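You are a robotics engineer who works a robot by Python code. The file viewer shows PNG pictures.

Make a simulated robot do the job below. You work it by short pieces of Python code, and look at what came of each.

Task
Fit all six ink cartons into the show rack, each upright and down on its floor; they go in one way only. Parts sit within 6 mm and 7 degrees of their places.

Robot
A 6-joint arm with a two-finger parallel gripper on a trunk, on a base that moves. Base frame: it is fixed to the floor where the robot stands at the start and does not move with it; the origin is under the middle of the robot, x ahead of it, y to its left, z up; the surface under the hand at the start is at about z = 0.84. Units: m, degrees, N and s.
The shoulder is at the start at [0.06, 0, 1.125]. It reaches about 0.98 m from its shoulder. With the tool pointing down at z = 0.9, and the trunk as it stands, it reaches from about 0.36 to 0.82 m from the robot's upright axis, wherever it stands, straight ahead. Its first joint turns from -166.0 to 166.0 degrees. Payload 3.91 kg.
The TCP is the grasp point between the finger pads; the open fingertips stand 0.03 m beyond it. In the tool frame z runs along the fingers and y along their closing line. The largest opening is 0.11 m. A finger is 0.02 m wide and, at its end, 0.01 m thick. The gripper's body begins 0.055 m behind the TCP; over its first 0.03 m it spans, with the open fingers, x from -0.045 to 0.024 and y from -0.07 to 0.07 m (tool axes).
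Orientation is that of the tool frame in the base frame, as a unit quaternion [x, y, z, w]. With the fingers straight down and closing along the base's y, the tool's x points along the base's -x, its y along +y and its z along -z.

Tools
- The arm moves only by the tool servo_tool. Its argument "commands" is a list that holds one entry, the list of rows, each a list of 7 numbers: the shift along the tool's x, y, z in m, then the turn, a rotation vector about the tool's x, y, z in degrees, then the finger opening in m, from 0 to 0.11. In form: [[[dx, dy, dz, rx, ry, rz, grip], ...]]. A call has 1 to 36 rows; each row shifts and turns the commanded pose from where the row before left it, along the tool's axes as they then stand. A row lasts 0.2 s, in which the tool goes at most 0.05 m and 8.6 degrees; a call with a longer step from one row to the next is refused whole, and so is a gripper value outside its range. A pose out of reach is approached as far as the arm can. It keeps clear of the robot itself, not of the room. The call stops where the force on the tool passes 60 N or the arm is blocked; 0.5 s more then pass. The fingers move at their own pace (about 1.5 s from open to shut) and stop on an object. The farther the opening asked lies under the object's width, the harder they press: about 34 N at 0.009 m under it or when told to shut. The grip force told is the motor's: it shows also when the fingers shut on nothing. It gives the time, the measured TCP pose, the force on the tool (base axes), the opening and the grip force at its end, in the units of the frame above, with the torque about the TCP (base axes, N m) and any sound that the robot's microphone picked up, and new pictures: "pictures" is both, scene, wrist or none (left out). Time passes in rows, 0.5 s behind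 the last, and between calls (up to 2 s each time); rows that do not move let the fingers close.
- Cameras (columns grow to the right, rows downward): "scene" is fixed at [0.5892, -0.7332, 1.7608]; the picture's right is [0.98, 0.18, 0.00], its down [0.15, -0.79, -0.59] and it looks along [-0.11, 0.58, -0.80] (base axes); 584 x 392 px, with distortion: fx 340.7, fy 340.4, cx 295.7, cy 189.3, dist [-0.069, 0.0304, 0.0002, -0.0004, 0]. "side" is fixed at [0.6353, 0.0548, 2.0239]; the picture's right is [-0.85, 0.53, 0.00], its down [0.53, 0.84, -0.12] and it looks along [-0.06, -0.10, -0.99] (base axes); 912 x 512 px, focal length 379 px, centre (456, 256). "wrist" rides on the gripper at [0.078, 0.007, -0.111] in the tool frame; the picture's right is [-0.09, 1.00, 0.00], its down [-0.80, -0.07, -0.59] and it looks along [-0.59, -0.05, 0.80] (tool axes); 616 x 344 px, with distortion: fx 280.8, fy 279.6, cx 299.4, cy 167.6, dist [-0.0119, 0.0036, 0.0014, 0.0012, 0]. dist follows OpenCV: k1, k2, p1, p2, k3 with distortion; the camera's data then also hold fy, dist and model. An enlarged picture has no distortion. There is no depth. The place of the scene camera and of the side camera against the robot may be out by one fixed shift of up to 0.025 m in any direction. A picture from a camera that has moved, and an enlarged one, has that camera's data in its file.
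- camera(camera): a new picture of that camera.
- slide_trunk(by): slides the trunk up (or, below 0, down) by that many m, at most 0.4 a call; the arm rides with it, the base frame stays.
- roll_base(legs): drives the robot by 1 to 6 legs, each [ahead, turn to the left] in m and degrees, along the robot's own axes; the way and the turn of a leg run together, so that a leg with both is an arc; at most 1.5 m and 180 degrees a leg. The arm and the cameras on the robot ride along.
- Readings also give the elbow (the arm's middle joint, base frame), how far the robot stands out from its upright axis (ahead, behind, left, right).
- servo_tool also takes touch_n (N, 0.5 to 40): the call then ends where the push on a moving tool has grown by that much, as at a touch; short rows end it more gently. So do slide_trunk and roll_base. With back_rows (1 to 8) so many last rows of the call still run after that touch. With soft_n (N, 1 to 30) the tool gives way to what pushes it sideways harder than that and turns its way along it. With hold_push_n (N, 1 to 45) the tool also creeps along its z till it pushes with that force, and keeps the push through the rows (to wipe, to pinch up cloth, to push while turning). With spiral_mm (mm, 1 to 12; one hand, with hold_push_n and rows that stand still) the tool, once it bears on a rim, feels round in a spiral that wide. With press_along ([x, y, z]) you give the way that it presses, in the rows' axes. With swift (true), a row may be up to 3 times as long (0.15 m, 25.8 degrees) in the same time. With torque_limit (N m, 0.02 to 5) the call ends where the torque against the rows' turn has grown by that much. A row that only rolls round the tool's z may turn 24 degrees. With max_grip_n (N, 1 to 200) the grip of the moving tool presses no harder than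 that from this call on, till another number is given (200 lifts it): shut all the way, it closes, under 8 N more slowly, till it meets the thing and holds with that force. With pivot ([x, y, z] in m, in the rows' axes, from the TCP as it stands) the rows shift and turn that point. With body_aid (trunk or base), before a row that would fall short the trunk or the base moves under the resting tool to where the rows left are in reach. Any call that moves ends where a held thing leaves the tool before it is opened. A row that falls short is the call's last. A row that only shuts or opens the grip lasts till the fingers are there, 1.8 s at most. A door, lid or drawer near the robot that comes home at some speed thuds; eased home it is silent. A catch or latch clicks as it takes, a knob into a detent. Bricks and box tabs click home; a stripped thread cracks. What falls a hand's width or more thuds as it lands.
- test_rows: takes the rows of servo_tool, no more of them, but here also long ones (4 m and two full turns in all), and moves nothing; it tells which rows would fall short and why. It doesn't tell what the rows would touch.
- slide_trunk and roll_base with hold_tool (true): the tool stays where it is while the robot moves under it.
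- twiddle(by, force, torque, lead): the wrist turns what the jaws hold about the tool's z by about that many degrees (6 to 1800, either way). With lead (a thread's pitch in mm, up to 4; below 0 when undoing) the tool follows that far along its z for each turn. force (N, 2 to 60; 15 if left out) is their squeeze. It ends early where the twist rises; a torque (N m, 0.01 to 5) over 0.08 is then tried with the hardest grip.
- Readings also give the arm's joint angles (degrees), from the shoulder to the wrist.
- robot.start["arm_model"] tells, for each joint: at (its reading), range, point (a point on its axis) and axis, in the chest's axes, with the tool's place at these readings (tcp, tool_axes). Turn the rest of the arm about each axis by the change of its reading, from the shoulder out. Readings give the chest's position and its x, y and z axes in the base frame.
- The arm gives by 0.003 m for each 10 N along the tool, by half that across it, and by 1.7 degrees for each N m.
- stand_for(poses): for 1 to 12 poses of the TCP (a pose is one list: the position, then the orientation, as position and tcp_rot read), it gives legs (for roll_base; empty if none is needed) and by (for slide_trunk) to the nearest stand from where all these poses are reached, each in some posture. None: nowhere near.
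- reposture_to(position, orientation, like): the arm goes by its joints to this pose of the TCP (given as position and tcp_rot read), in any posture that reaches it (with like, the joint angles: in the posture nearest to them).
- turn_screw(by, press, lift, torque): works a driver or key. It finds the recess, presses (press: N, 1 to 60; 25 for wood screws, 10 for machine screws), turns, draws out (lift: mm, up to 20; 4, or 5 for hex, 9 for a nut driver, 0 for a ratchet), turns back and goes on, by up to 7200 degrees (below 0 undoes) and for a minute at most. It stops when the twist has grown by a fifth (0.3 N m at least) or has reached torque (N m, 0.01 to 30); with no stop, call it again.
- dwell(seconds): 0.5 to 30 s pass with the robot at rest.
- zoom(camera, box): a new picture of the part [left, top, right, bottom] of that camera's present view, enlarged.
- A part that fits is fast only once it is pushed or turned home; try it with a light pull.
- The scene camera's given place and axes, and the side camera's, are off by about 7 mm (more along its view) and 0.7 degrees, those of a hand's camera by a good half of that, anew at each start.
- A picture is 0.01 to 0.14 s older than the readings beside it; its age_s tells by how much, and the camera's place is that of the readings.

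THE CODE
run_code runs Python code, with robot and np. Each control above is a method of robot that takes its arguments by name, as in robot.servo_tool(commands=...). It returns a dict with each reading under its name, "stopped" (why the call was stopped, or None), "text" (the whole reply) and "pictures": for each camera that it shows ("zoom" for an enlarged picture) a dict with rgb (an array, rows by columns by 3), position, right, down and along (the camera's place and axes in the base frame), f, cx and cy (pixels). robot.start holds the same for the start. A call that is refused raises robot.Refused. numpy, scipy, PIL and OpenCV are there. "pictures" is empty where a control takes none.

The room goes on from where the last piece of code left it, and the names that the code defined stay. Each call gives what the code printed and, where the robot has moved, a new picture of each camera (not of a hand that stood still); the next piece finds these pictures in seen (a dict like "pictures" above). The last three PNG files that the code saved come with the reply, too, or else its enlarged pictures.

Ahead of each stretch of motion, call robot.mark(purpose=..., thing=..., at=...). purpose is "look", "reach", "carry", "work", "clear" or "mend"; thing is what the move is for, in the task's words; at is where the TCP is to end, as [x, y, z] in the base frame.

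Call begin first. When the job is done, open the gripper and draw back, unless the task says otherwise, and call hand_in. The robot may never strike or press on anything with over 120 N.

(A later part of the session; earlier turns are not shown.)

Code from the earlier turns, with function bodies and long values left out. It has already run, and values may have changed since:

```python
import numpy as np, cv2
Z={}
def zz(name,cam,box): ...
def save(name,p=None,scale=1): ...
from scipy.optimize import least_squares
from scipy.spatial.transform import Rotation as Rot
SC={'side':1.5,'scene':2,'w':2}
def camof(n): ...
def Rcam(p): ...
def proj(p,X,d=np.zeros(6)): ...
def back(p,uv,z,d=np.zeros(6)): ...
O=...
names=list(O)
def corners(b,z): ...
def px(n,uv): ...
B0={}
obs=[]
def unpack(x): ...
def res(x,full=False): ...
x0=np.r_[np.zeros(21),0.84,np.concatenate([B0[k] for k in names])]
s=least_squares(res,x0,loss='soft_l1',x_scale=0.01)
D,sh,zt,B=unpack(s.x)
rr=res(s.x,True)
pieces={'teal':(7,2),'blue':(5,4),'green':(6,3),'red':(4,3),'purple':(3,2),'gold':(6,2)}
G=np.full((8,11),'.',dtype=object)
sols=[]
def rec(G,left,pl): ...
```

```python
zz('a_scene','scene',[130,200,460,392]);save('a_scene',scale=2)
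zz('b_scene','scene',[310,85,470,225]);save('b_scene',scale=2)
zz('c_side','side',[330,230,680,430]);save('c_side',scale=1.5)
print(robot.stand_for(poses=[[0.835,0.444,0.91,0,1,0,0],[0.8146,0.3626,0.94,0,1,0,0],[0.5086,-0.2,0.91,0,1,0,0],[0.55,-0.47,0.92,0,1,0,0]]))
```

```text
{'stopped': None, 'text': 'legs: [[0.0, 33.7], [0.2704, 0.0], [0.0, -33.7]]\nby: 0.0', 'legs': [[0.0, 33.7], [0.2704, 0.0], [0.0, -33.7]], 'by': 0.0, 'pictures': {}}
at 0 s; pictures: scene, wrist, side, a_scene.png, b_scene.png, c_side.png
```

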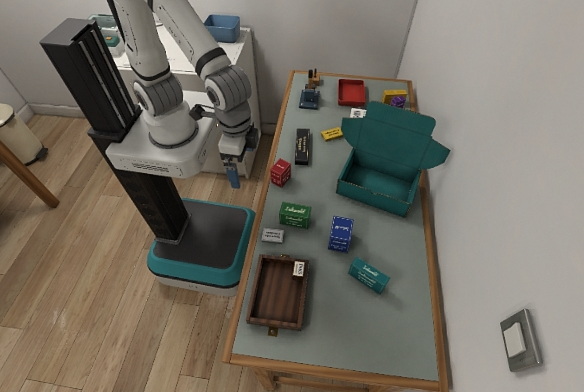

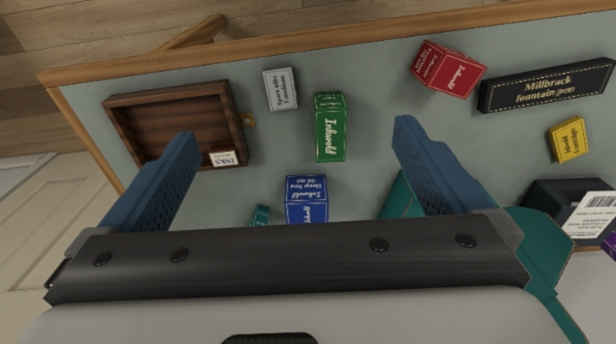

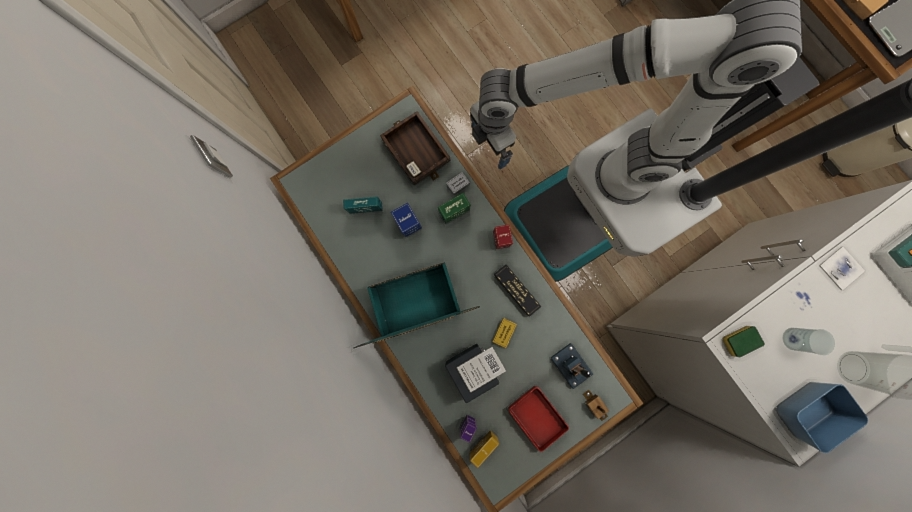

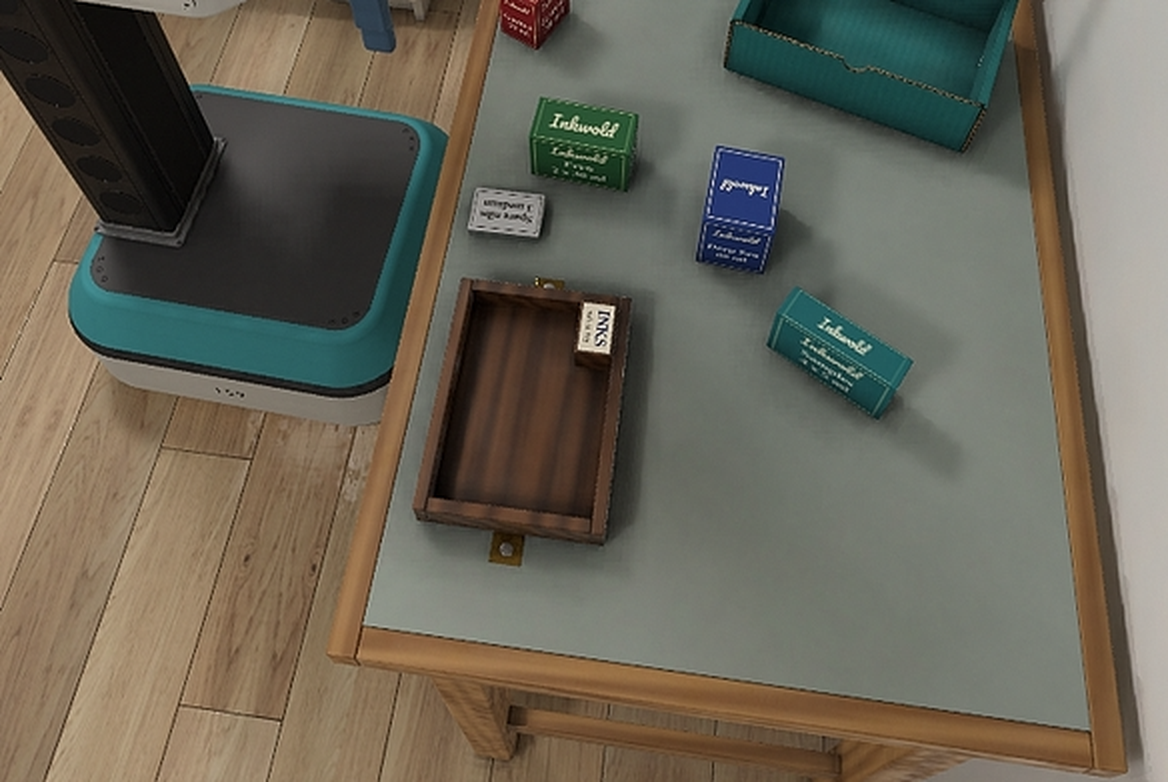

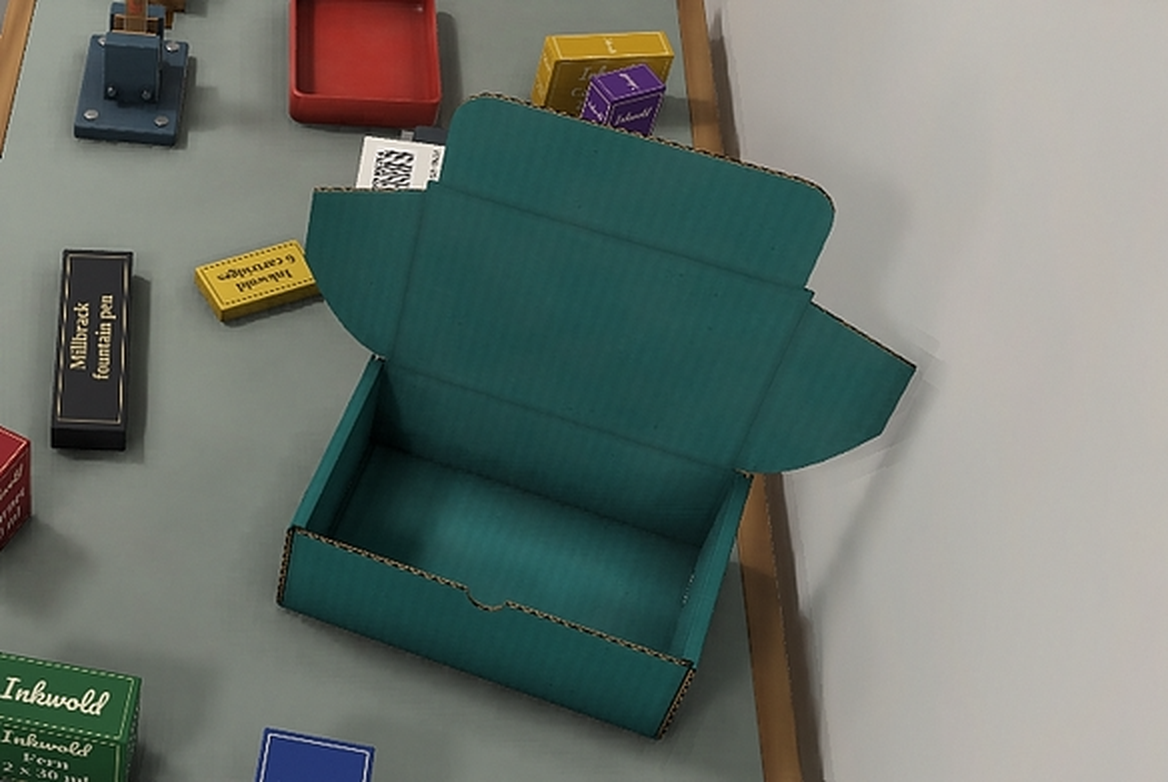

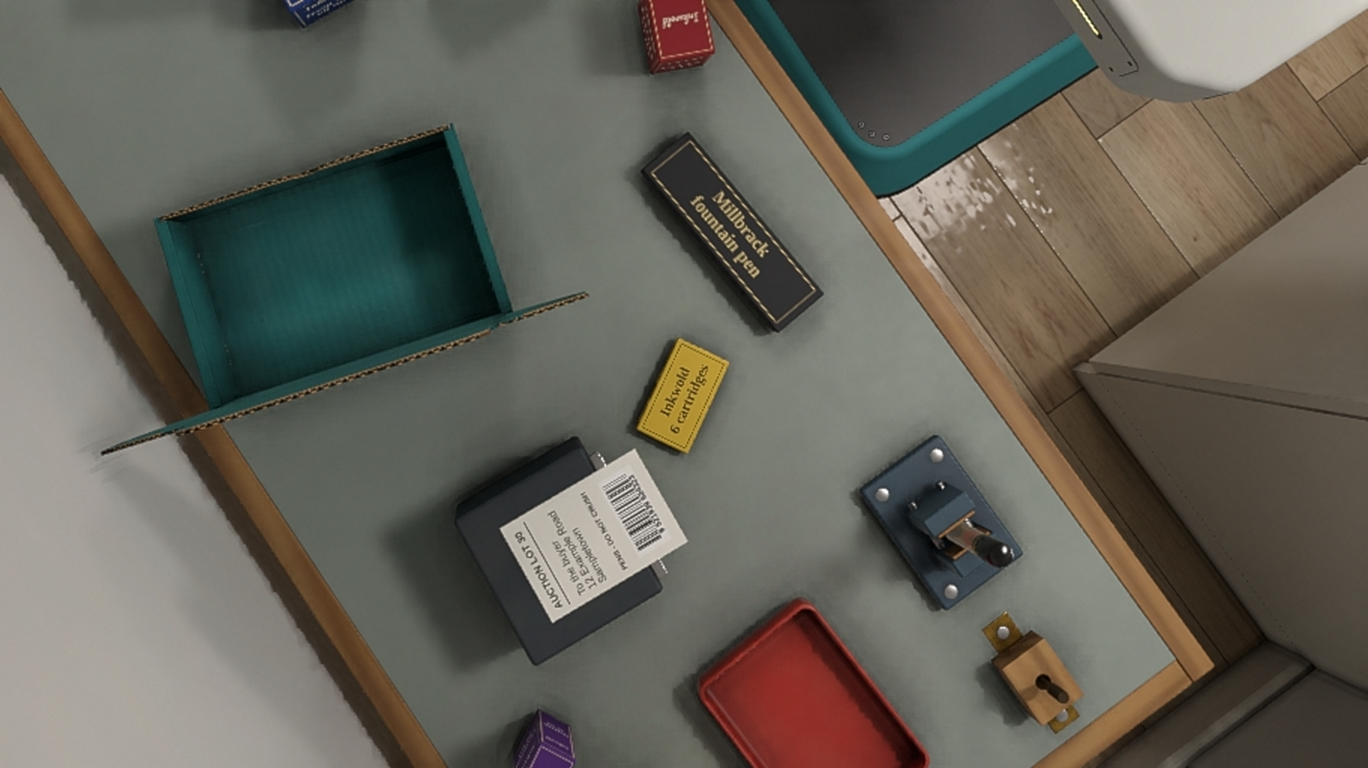

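```python
def ray(p,uv,d):
    R=Rot.from_rotvec(d[3:]).as_matrix()@Rcam(p); c=p['position']+d[:3]
    if 'dist' in p:
        K=np.array([[p['f'],0,p['cx']],[0,p['fy'],p['cy']],[0,0,1]])
        x,y=cv2.undistortPoints(np.array([[uv]],float),K,p['dist'])[0,0]
    else: x,y=(uv[0]-p['cx'])/p['f'],(uv[1]-p['cy'])/p['f']
    v=R@np.array([x,y,1]); return c,v/np.linalg.norm(v)
def tri(rs):
    A=sum(np.eye(3)-np.outer(v,v) for c,v in rs); b=sum((np.eye(3)-np.outer(v,v))@c for c,v in rs)
    X=np.linalg.solve(A,b); return X,[round(float(np.linalg.norm(np.cross(X-c,v)))*1000,1) for c,v in rs]
def rz(n,uv): return ray(Z[n],px(n,uv),D[camof(n)])
print('flap L',tri([rz('b_scene',(314,189)),rz('c_side',(587,294))]))
print('flap R',tri([rz('b_scene',(916,368)),rz('c_side',(101,453))]))
print('lid top',tri([rz('b_scene',(480,95)),rz('c_side',(470,340))]))
print('box corner',tri([rz('b_scene',(290,527)),rz('c_side',(452,124))]))
print('box corner2',tri([rz('b_scene',(696,665)),rz('c_side',(155,218))]))
print('label',tri([rz('b_scene',(362,136)),rz('c_side',(688,540))]))
S0=robot.start['pictures']
print('embosser knob',tri([ray(S0['scene'],(311,73),D['scene']),rz('c_side',(997,552))]))
for nm,uv,z in [('printer',(456,520),0.93),('printer',(534,663),0.93),('printer',(661,590),0.93),('chest',(1090,40),0.95),('chest',(1140,95),0.95),('tab edge',(890,200),0.845),('tab corner',(1213,665),0.845),('tab back',(0,95),0.845),('tab back',(420,768),0.845)]:
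    print(nm,back(Z['c_side'],px('c_side',uv),z,D['side']))
```

```text
flap L (array([0.6089, 0.0849, 1.0338]), [0.4, 0.4])
flap R (array([0.9352, 0.0025, 1.0326]), [0.2, 0.2])
lid top (array([0.6869, 0.0667, 1.1255]), [0.2, 0.2])
box corner (array([ 0.6224, -0.071 ,  0.9192]), [0.0, 0.0])
box corner2 (array([ 0.8474, -0.1289,  0.9213]), [0.1, 0.1])
label (array([0.637 , 0.2787, 0.9185]), [0.9, 0.9])
embosser knob (array([0.4647, 0.385 , 0.9781]), [1.5, 1.5])
printer [0.7722 0.1755 0.93  ]
printer [0.7776 0.2894 0.93  ]
printer [0.6734 0.2951 0.93  ]
chest [0.1935 0.1291 0.95  ]
chest [0.1859 0.182  0.95  ]
tab edge [0.357 0.159 0.845]
tab corner [0.3466 0.587  0.845 ]
tab back [ 0.9169 -0.2928  0.845 ]
tab back [0.9029 0.3279 0.845 ]
at 0 s; pictures: none, as the robot has not moved
```

```python
from scipy.interpolate import CubicSpline, PchipInterpolator
R0=Rot.from_quat([0,1,0,0])
def Rtool(psi): return Rot.from_euler('z',psi,degrees=True)*R0
def yaw_of(q):
    M=(Rot.from_quat(q)*R0.inv()).as_matrix(); return np.degrees(np.arctan2(M[1,0],M[0,0]))
last=robot.start
CMD={'p':np.array(last['position']),'R':Rot.from_quat(last['tcp_rot']),'psi':0.0,'g':0.11}
def smooth_path(wps,blend=0.04):
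    # polyline (x,y,z,psi,g) with rounded corners
    P=[np.array(w,float) for w in wps]; out=[P[0]]
    for i in range(1,len(P)-1):
        a,b,c=P[i-1],P[i],P[i+1]
        la=np.linalg.norm((b-a)[:3]); lc=np.linalg.norm((c-b)[:3])
        bl=blend[i-1] if hasattr(blend,'__len__') else blend
        s=b+(a-b)*min(0.5,bl/max(la,1e-6)); e=b+(c-b)*min(0.5,bl/max(lc,1e-6))
        for t in np.linspace(0,1,21): out.append((1-t)**2*s+2*t*(1-t)*b+t*t*e)
    out.append(P[-1]); return np.array(out)
def plan(wps,v=0.042,w=7.5,blend=0.04,ease=True,n=None):
    Q=smooth_path([[*CMD['p'],CMD['psi'],CMD['g']]]+list(wps),blend)
    dQ=np.diff(Q,axis=0); ds=np.maximum(np.linalg.norm(dQ[:,:3],axis=1)/v,np.abs(dQ[:,3])/w)+1e-9
    S=np.r_[0,np.cumsum(ds)]; T=S[-1]
    if n is None: n=max(1,int(np.ceil(T+(2 if ease and T>0.6 else 0))))
    wt=np.ones(n)
    if ease and n>=3:
        wt[0]=wt[-1]=0.35
        if n>=5: wt[1]=wt[-2]=0.75
    ss=np.cumsum(wt)/wt.sum()*T
    return np.array([np.interp(ss,S,Q[:,k]) for k in range(5)]).T
def rows_of(pts):
    p,R=CMD['p'].copy(),CMD['R']; rows=[]
    for q in pts:
        Rn=Rtool(q[3]); rows.append([*map(float,R.inv().apply(q[:3]-p)),*map(float,(R.inv()*Rn).as_rotvec(degrees=True)),float(np.clip(q[4],0,0.11))]); p,R=q[:3],Rn
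    return rows
def report(r):
    M=Rot.from_quat(r['tcp_rot']).as_matrix()
    print('t',r['time'],'stopped',r['stopped'],'pos',r['position'],'yaw %.2f'%yaw_of(r['tcp_rot']),'z-axis',np.degrees(M[:2,2]).round(2),'F',r['ft_force'],'T',r['ft_torque'],'w',r['grip_width'],'gf',r['gripper_force'],'J',r['joint angles'])
    for ln in r['text'].split('\n'):
        if not any(ln.startswith(k) for k in('time','position','tcp_rot','ft_','grip','joint','elbow','trunk','robot x','stands','chest')): print('   ',ln)
def sync(r):
    CMD['p']=np.array(r['position']); CMD['R']=Rot.from_quat(r['tcp_rot']); y=yaw_of(r['tcp_rot']); CMD['psi']=y+360*round((CMD['psi']-y)/360)
def run(pts,**kw):
    global last
    rows=rows_of(pts); r=robot.servo_tool(commands=[rows],**kw); last=r
    q=pts[-1]; CMD.update(p=np.array(q[:3]),R=Rtool(q[3]),psi=q[3],g=q[4])
    report(r); print('   rows',len(rows),'err mm',((np.array(r['position'])-q[:3])*1000).round(1))
    if r['stopped']: sync(r)
    return r
def test(pts): print(robot.test_rows(commands=[rows_of(pts)])['text'])
b=B['red']; psi=np.degrees(b[2])-90
pts=plan([[b[0],b[1],1.06,psi,0.082],[b[0],b[1],0.985,psi,0.082]],blend=0.05)
test(pts); print(pts)
robot.mark(purpose='reach',thing='red ink carton',at=[b[0],b[1],0.916])
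r=run(pts)
```

```text
every row is in reach
[[  0.3864  -0.2215   1.1373  -1.4121   0.1082]
 [  0.3931  -0.1959   1.126   -4.438    0.1044]
 [  0.4022  -0.1617   1.111   -8.4726   0.0993]
 [  0.4112  -0.1276   1.096  -12.5072   0.0942]
 [  0.4203  -0.0935   1.0809 -16.5418   0.0891]
 [  0.4286  -0.062    1.061  -20.2607   0.0844]
 [  0.4328  -0.0463   1.0272 -22.1226   0.082 ]
 [  0.4328  -0.0461   0.9984 -22.1467   0.082 ]
 [  0.4328  -0.0461   0.985  -22.1467   0.082 ]]
t 2.5 stopped None pos [0.4311, -0.0442, 0.9836] yaw -22.37 z-axis [-0.04 -0.22] F [0.3, -0.5, -0.6] T [-0.01, 0.0, 0.0] w 0.0817 gf 0.1 J [6.8, 18.1, 0.0, 132.5, -0.5, 29.4, 16.0]
   rows 9 err mm [-1.7  1.9 -1.4]
at 2 s; pictures: scene, wrist, side
```

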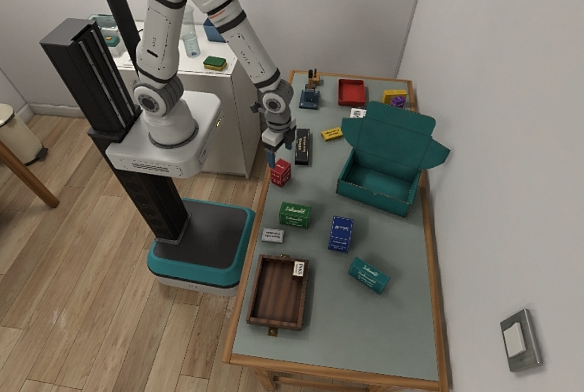

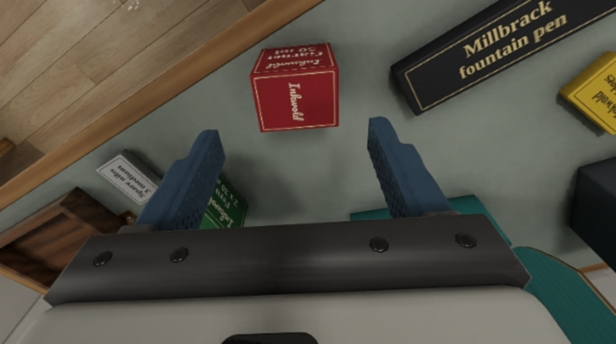

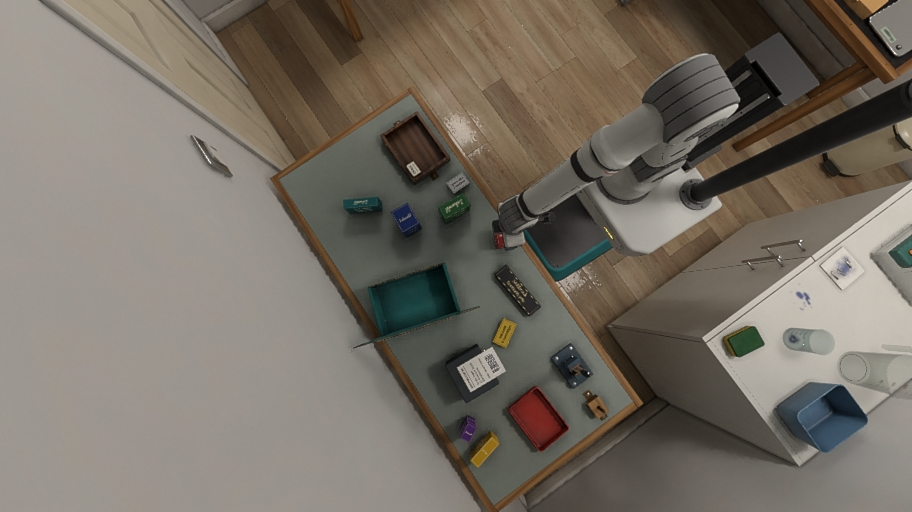

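```python
POSE={}
for n in ['rack_w','gb_w','red_w']: POSE[n]=(np.array(robot.start['position']),Rot.from_quat(robot.start['tcp_rot']),0.11)
def zw(name,box,scale=2):
    r=robot.zoom(camera='wrist',box=box); Z[name]=r['pictures']['zoom']; save(name,scale=scale)
    if 'position' in r: POSE[name]=(np.array(r['position']),Rot.from_quat(r['tcp_rot']),r['grip_width'])
    return r
r=zw('red2_w',[180,25,420,160]); print(r['text']); print(r.keys())
print(seen['wrist']['position'],Z['red2_w']['position'])
r=robot.camera(camera='wrist'); print(r['text'])
r=zw('red3_w',[60,120,300,255])
zz('grip_scene','scene',[235,125,335,192]);save('grip_scene',scale=2)
```

```text
2.53 times; it has an f, cx and cy of its own
dict_keys(['stopped', 'text', '2.53 times; it has an f, cx and cy of its own', 'pictures'])
[ 0.3628 -0.0086  1.0953] [ 0.3628 -0.0086  1.0953]
taken
at 2 s; pictures: red2_w.png, red3_w.png, grip_scene.png
```

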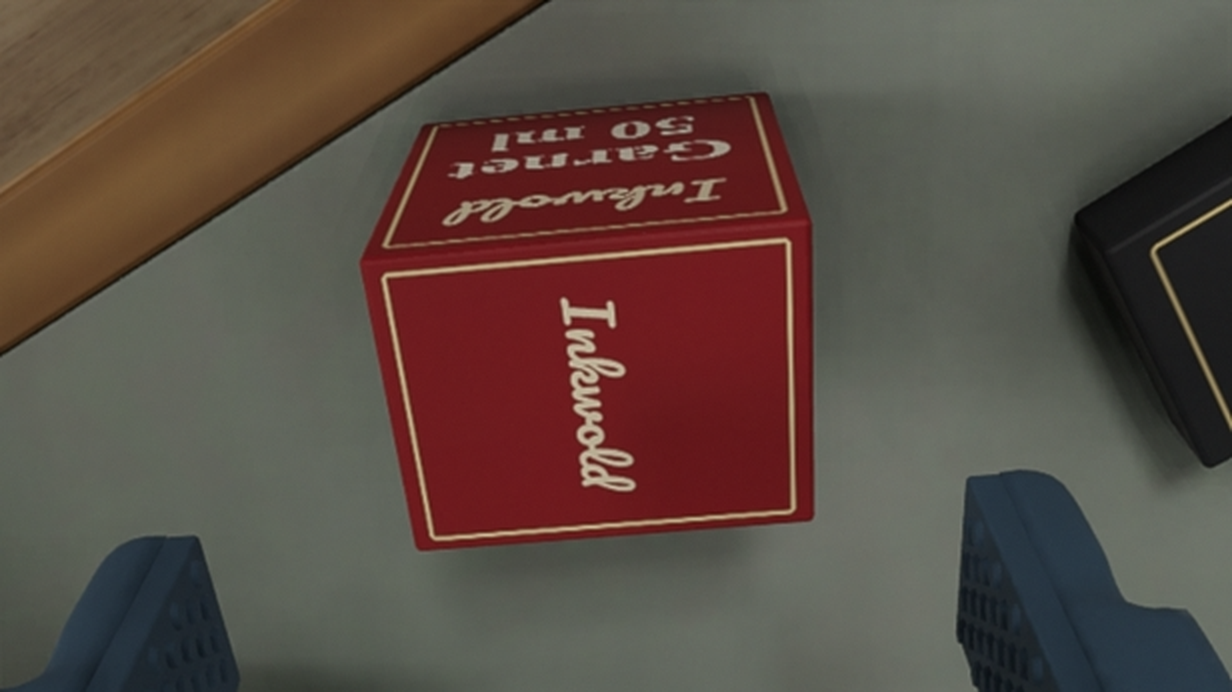

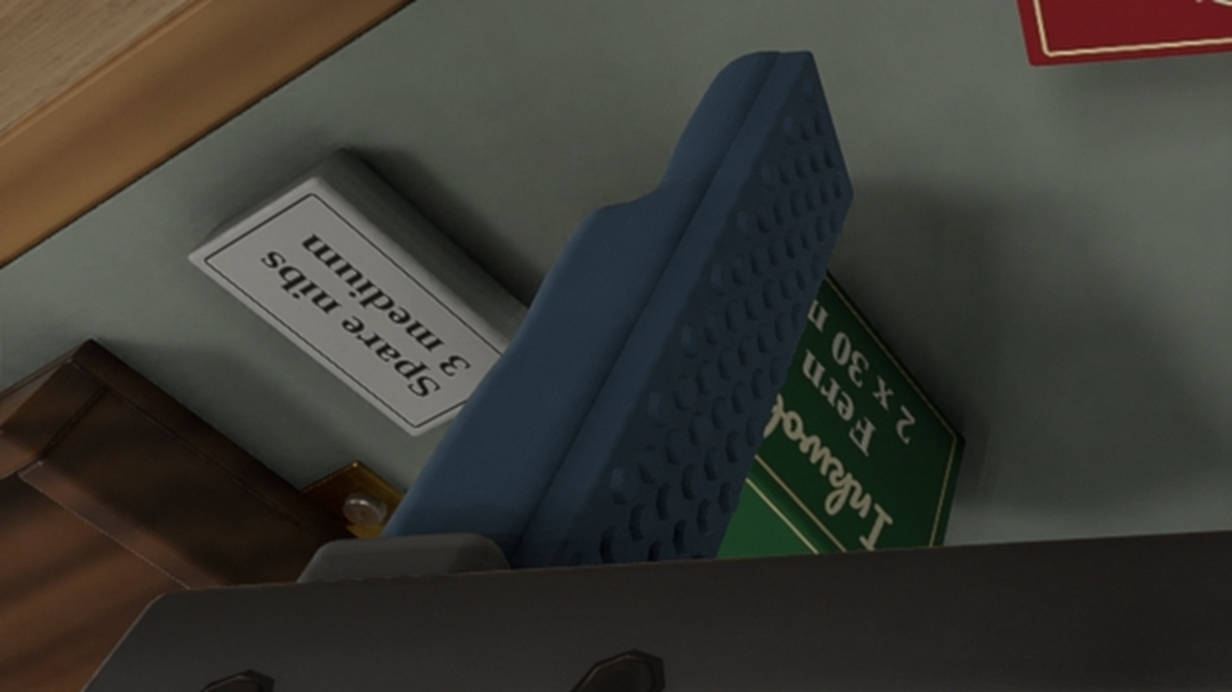

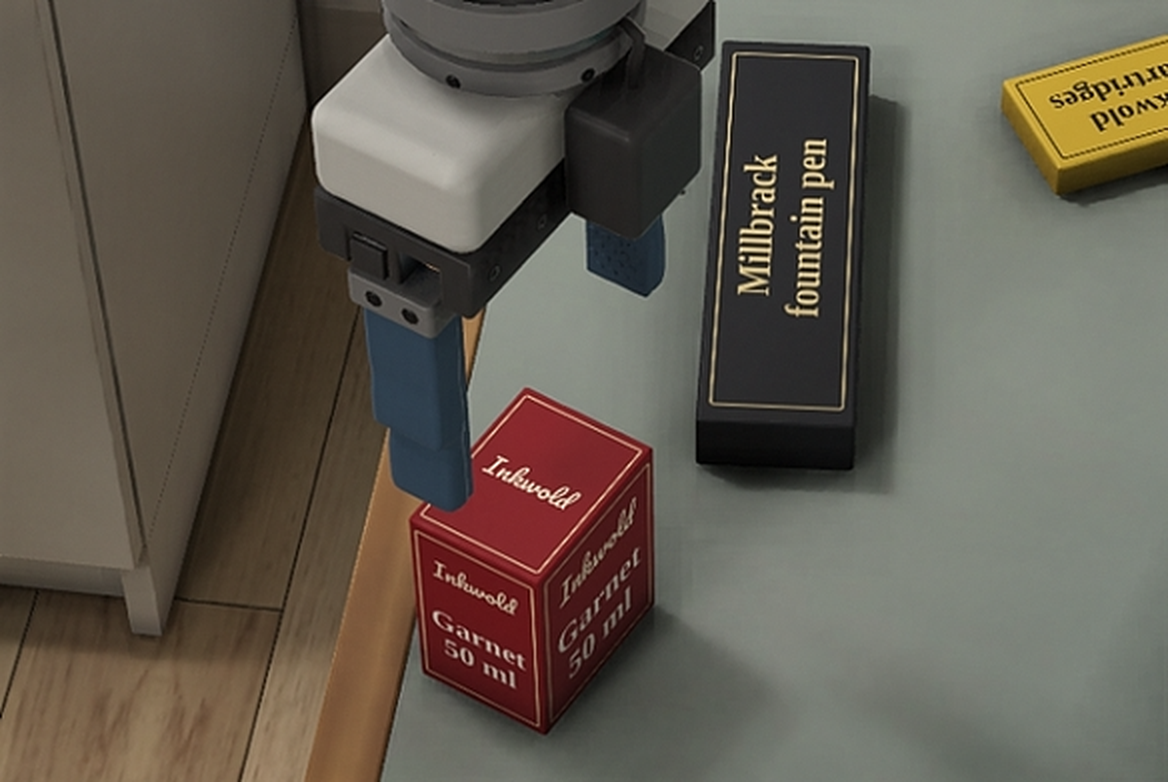

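```python
for n in['red2_w','red3_w']: POSE[n]=(np.array(last['position']),Rot.from_quat(last['tcp_rot']),last['grip_width'])
for n in['rack_w','red2_w']:
    p,R,w=POSE[n]; print(R.inv().apply(Z[n]['position']-p), (R.inv().as_matrix()@Rcam(Z[n])).T.ravel())
Mt=POSE['red2_w'][1].inv().apply(Z['red2_w']['position']-POSE['red2_w'][0]); MR=POSE['red2_w'][1].inv().as_matrix()@Rcam(Z['red2_w'])
def ptool(p,X,dm):
    R=Rot.from_rotvec(dm[3:]).as_matrix()@MR; Y=(np.atleast_2d(X)-Mt-dm[:3])@R
    return np.c_[p['f']*Y[:,0]/Y[:,2]+p['cx'],p['f']*Y[:,1]/Y[:,2]+p['cy']]
FING=[('red2_w',1,-1,(197,536)),('red2_w',-1,-1,(240,683)),('red2_w',1,1,(967,477)),('red2_w',-1,1,(957,640)),
      ('gb_w',1,-1,(68,245)),('gb_w',-1,-1,(112,365)),('gb_w',1,1,(940,178)),('gb_w',-1,1,(923,306)),('rack_w',1,-1,(638,443)),('rack_w',-1,-1,(700,615)),
      ('red3_w',1,-1,(811,52)),('red3_w',-1,-1,(854,195))]
for n,sx,sy,u in FING:
    print(n,sx,sy,ptool(Z[n],[sx*0.01,sy*POSE[n][2]/2,0.03],np.zeros(6))[0]-px(n,u))
```

```text
[ 0.0793  0.0074 -0.1115] [-0.0874  0.9962  0.0001 -0.8007 -0.0702 -0.595  -0.5927 -0.0521  0.8038]
[ 0.0766  0.0065 -0.1118] [-0.0894  0.996   0.0003 -0.8011 -0.0717 -0.5943 -0.5919 -0.0534  0.8043]
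red2_w 1 -1 [ 21.1244 -27.4313]
red2_w -1 -1 [ 20.4378 -24.1765]
red2_w 1 1 [ 12.5    -29.0295]
red2_w -1 1 [ 11.6147 -29.4744]
gb_w 1 -1 [ 17.5646 -23.31  ]
gb_w -1 -1 [ 16.8804 -18.8524]
gb_w 1 1 [ 11.1669 -25.3061]
gb_w -1 1 [ 10.4992 -19.9393]
rack_w 1 -1 [ 24.3409 -32.6939]
rack_w -1 -1 [ 23.5472 -27.3522]
red3_w 1 -1 [ 20.8244 -28.2313]
red3_w -1 -1 [ 20.1378 -22.9765]
at 2 s; pictures: none, as the robot has not moved
```

```python
Mt=np.array([0.078,0.007,-0.111]); MR=R0.inv().as_matrix()@Rcam(Z['rack_w'])
def tcp_of(p):
    R=Rcam(p)@MR.T; return p['position']-R@Mt, R
def wd(p,dm,e=np.zeros(6)):
    t,R=tcp_of(p); return np.r_[R@dm[:3],R@dm[3:]]+e
print(tcp_of(Z['red2_w'])[0], yaw_of(Rot.from_matrix(tcp_of(Z['red2_w'])[1]).as_quat()), np.degrees(tcp_of(Z['red2_w'])[1][:2,2]))
GRP={'rack_w':0,'gb_w':0,'red_w':0,'red2_w':1,'red3_w':1}
def addobs(k,n,top,bot,d):
    al=[(u,1) for u in top]+[(u,0) for u in bot]
    pr={1:proj(Z[n],corners(B[k],zt+B[k][5]),d),0:proj(Z[n],corners(B[k],zt),d)}
    for u,t in al:
        e=np.linalg.norm(pr[t]-px(n,u),axis=1); i=int(np.argmin(e)); obs.append((k,n,t,i,px(n,u))); print(k,n,t,i,round(e[i],1))
addobs('red','red2_w',[(360,262),(812,219),(815,520),(416,551)],[(422,125),(768,91)],np.zeros(6))
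addobs('green','red3_w',[],[(964,438)],np.zeros(6))
addobs('rack','red3_w',[],[(91,338)],np.zeros(6))
def unpack(x):
    D={'side':x[0:6],'scene':x[6:12],'w':x[12:18]}; sh=x[18:21]; zt=x[21]
    B={k:x[22+6*i:28+6*i] for i,k in enumerate(names)}
    o=22+6*len(names); fp=x[o:o+3]; E=x[o+3:].reshape(-1,6)
    return D,sh,zt,B,fp,E
def dof(n,D,E): return wd(Z[n],D['w'],E[GRP[n]]) if camof(n)=='w' else D[camof(n)]
def res(x,full=False):
    D,sh,zt,B,fp,E=unpack(x); r=[]
    dd={n:dof(n,D,E) for n in {o[1] for o in obs}}
    for k,n,t,i,u in obs:
        r.extend((proj(Z[n],corners(B[k],zt+t*B[k][5])[i],dd[n])[0]-u)/0.7)
    for n,sx,sy,u in FING:
        r.extend((ptool(Z[n],[sx*fp[0],sy*(POSE[n][2]/2+fp[1]),fp[2]],D['w'])[0]-px(n,u))/1.5)
    if full: return np.array(r).reshape(-1,2)
    for c in('side','scene'):
        r.extend((D[c][:3]-sh)/0.006); r.extend(D[c][3:]/np.radians(0.5))
    r.extend(sh/0.012); r.extend(D['w'][:3]/0.003); r.extend(D['w'][3:]/np.radians(0.4)); r.append((zt-0.84)/0.01)
    r.extend((fp-[0.0095,0,0.03])/[0.001,0.001,0.001])
    r.extend((E[:,:3]/0.0005).ravel()); r.extend((E[:,3:]/np.radians(0.05)).ravel())
    return np.array(r)
def fit(x0):
    global s,D,sh,zt,B,fp,E
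    s=least_squares(res,x0,loss='soft_l1',x_scale=0.01); D,sh,zt,B,fp,E=unpack(s.x)
    for c in D: print(c,D[c][:3],np.degrees(D[c][3:]))
    print('zt',zt,'fp',fp); print(np.c_[E[:,:3]*1000,np.degrees(E[:,3:])].round(2))
    for k in names: b=B[k]; print(k,b[:2],round(np.degrees(b[2]),2),(b[3:]*1000).round(1))
    rr=res(s.x,True); print('rms',np.sqrt((rr**2).mean()))
    for o,r in zip(obs+FING,rr):
        if np.linalg.norm(r)>2.5: print(o[:4],r)
fit(np.r_[s.x,0.0095,0,0.03,np.zeros(12)])
```

```text
[ 0.432  -0.0453  0.9843] -22.48792451428595 [-0.0951 -0.2128]
red red2_w 1 1 7.7
red red2_w 1 0 7.1
red red2_w 1 3 6.4
red red2_w 1 2 8.1
red red2_w 0 1 5.6
red red2_w 0 0 5.1
green red3_w 0 2 6.4
rack red3_w 0 0 6.0
side [ 0.0099 -0.0092 -0.0173] [ 0.0459 -0.3454  0.0924]
scene [ 0.0139 -0.0135 -0.0122] [ 0.5246 -0.064  -0.2883]
w [0.0037 0.0039 0.0018] [ 0.2243 -0.013  -0.0827]
zt 0.8415313495477899 fp [0.0098 0.0012 0.0298]
[[-0.19 -0.09 -0.22  0.01  0.05 -0.03]
 [ 0.17  0.11  0.24 -0.03 -0.03  0.04]]
teal [ 0.736  -0.3531] 153.19 [102.7  27.6  64.4]
blue [ 0.6479 -0.2413] 87.76 [72.9 58.  71.5]
green [ 0.5055 -0.1965] 178.05 [87.8 43.  61.6]
red [ 0.4297 -0.043 ] 67.92 [57.9 42.7 69.2]
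purple [0.8114 0.3661] 30.69 [43.2 27.8 80.3]
gold [0.8044 0.4407] 14.29 [88.1 27.8 54.6]
rack [ 0.5038 -0.4305] 92.67 [185.2 139.9  30.3]
inner [ 0.5038 -0.4306] 92.58 [166.7 119.9  30.7]
post [ 0.5464 -0.3676] 92.62 [44.1 29.1 37.4]
rms 0.7967153572528708
('teal', 'tb_side', 0, np.int64(0)) [-3.3396 -4.1439]
('blue', 'tb_side', 1, np.int64(3)) [-2.0882  1.9246]
('red', 'gr_scene', 1, np.int64(2)) [-2.42    1.6592]
('green', 'red3_w', 0, 2) [1.0729 2.2593]
('red2_w', -1, 1, (957, 640)) [-0.1742 -2.8654]
at 2 s; pictures: none, as the robot has not moved
```

```python
def now(pr=True):
    p=robot.camera(camera='wrist')['pictures']['wrist']; t,R=tcp_of(p); R=Rot.from_matrix(R)
    y=yaw_of(R.as_quat()); y+=360*round((CMD['psi']-y)/360)
    if pr: print('cam TCP',t,'yaw %.2f'%y,'tilt',np.degrees(R.as_matrix()[:2,2]).round(2),'vs cmd',((t-CMD['p'])*1000).round(1),round(y-CMD['psi'],2))
    return t,R,y
def syncc():
    t,R,y=now(False); CMD.update(p=t,R=R,psi=y)
syncc()
b=B['red']; psi=np.degrees(b[2])-90; zg=zt+b[5]-0.027+0.03
robot.mark(purpose='reach',thing='red ink carton',at=[b[0],b[1],zg])
pts=plan([[b[0],b[1],0.96,psi,0.078],[b[0],b[1],zg,psi,0.072]],v=0.025,blend=0.01)
pts=np.vstack([pts,pts[-1],[b[0],b[1],zg,psi,0.0]])
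r=run(pts,max_grip_n=20); now()
zw('red4_w',[150,100,450,268])
```

```text
t 5.1 stopped None pos [0.4286, -0.0451, 0.9139] yaw -21.90 z-axis [0.16 0.2 ] F [0.5, -0.3, 0.2] T [0.04, 0.05, 0.0] w 0.0585 gf 19.4 J [7.0, 28.1, 0.0, 134.2, 1.0, 17.6, 14.0]
    mean force: [0.07, -0.21, 0.03]
   rows 7 err mm [-1.1 -2.1  0.2]
cam TCP [ 0.4299 -0.0441  0.9143] yaw -21.88 tilt [0.13 0.24] vs cmd [ 0.3 -1.1  0.6] 0.21
at 5 s; pictures: scene, wrist, side, red4_w.png
```

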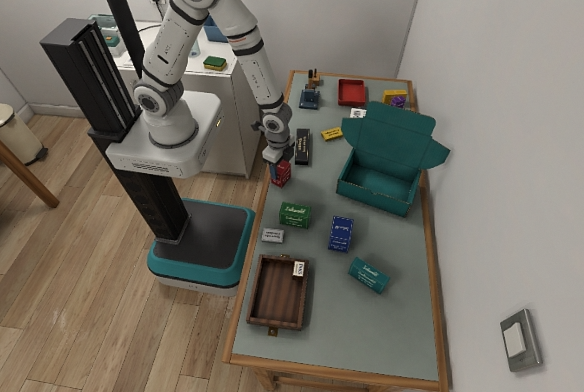

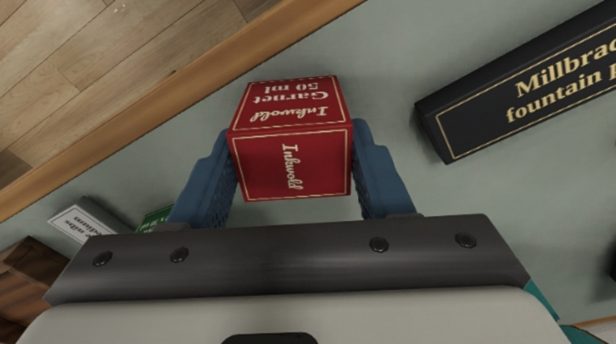

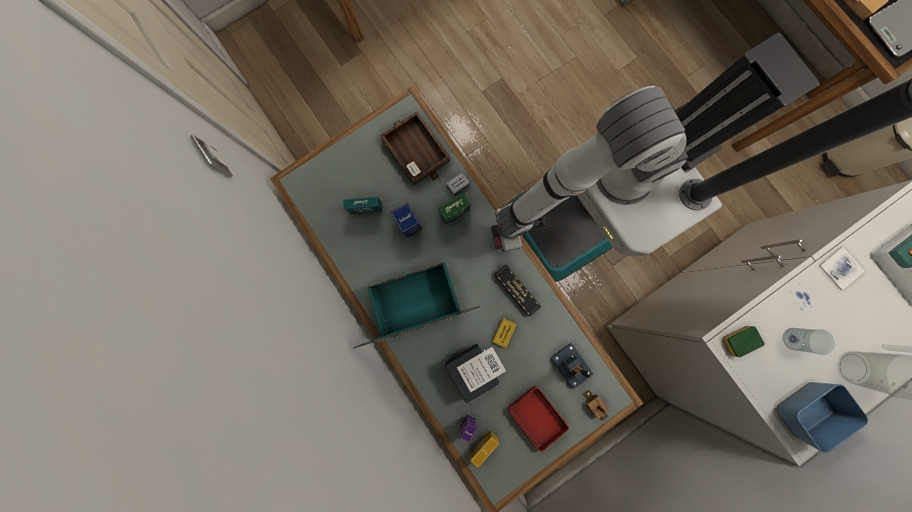

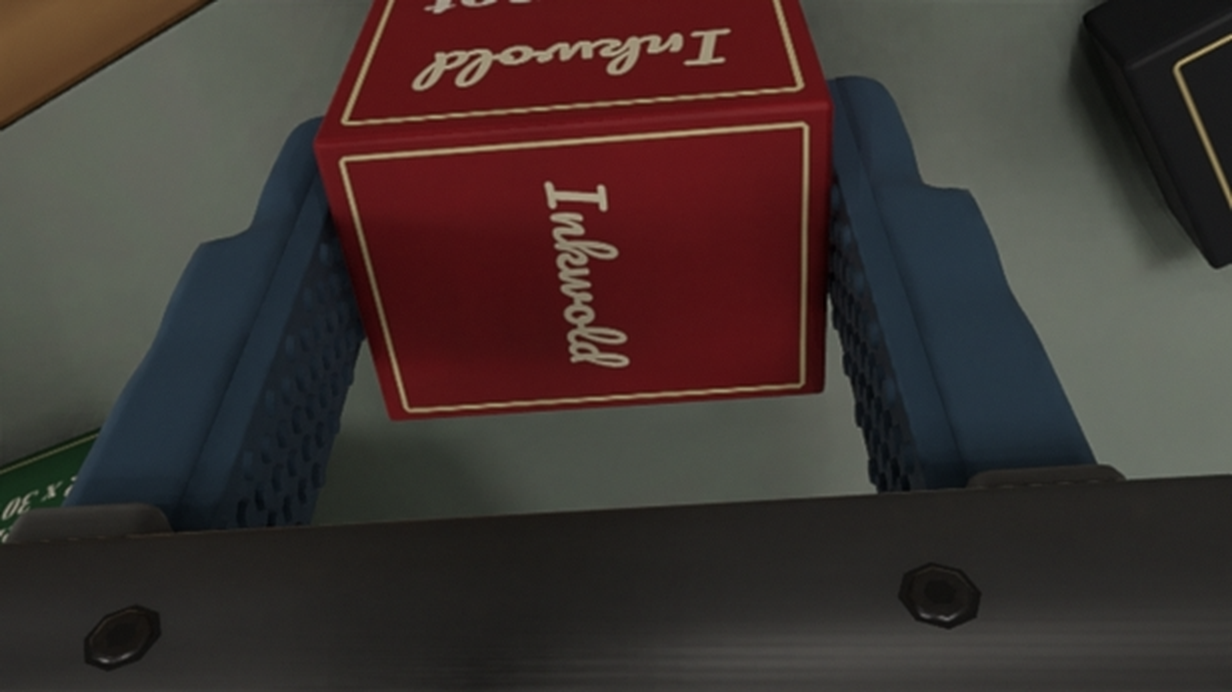

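```python
# keep CMD equal to the robot's own commanded pose
p1=np.array([0.3819,-0.233,1.1431])+(np.array([0.4328,-0.0461,0.985])-np.array(robot.start['position'])); R1=Rtool(-22.1467)
ts,Rs=tcp_of(Z['red2_w']); Rs=Rot.from_matrix(Rs)
p2=p1+(R1*Rs.inv()).apply(CMD['p']-ts); R2=R1*Rs.inv()*CMD['R']
CMD.update(p=p2,R=R2,psi=yaw_of(R2.as_quat())); now()
RC=np.array([0.5038,-0.4306]); RA=2.62
def r2w(u,v):
    a=np.radians(RA); return RC+np.array([u*np.cos(a)-v*np.sin(a),u*np.sin(a)+v*np.cos(a)])/1000
def w2r(p):
    a=np.radians(RA); d=(np.asarray(p)[:2]-RC)*1000; return np.array([d[0]*np.cos(a)+d[1]*np.sin(a),-d[0]*np.sin(a)+d[1]*np.cos(a)])
q=r2w(-1,58); x,y,_=CMD['p']
pts=plan([[x,y,1.01,CMD['psi'],0],[q[0],q[1],1.01,RA-90,0],[q[0],q[1],0.962,RA-90,0]],blend=[0.04,0.035])
test(pts)
robot.mark(purpose='carry',thing='red ink carton',at=[*r2w(1.5,60.5),0.919])
r=run(pts); now()
zw('h1_w',[130,10,480,206]); zz('h1_scene','scene',[230,235,340,309]); save('h1_scene',scale=2)
```

```text
cam TCP [ 0.4299 -0.0441  0.9143] yaw -21.88 tilt [0.13 0.24] vs cmd [ 0.7 -1.  -0.6] -0.13
every row is in reach
t 8.4 stopped None pos [0.5012, -0.3733, 0.9594] yaw -87.25 z-axis [-0.08 -0.08] F [0.6, -0.3, -1.2] T [-0.03, -0.01, -0.04] w 0.0585 gf 19.7 J [40.2, 41.0, 0.0, 94.4, -0.3, 44.5, 47.3]
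   rows 14 err mm [ 1.1 -0.6 -2.6]
cam TCP [ 0.5024 -0.3738  0.9598] yaw -87.33 tilt [-0.07 -0.22] vs cmd [ 2.3 -1.1 -2.2] 0.05
at 8 s; pictures: scene, wrist, side, h1_w.png, h1_scene.png
```

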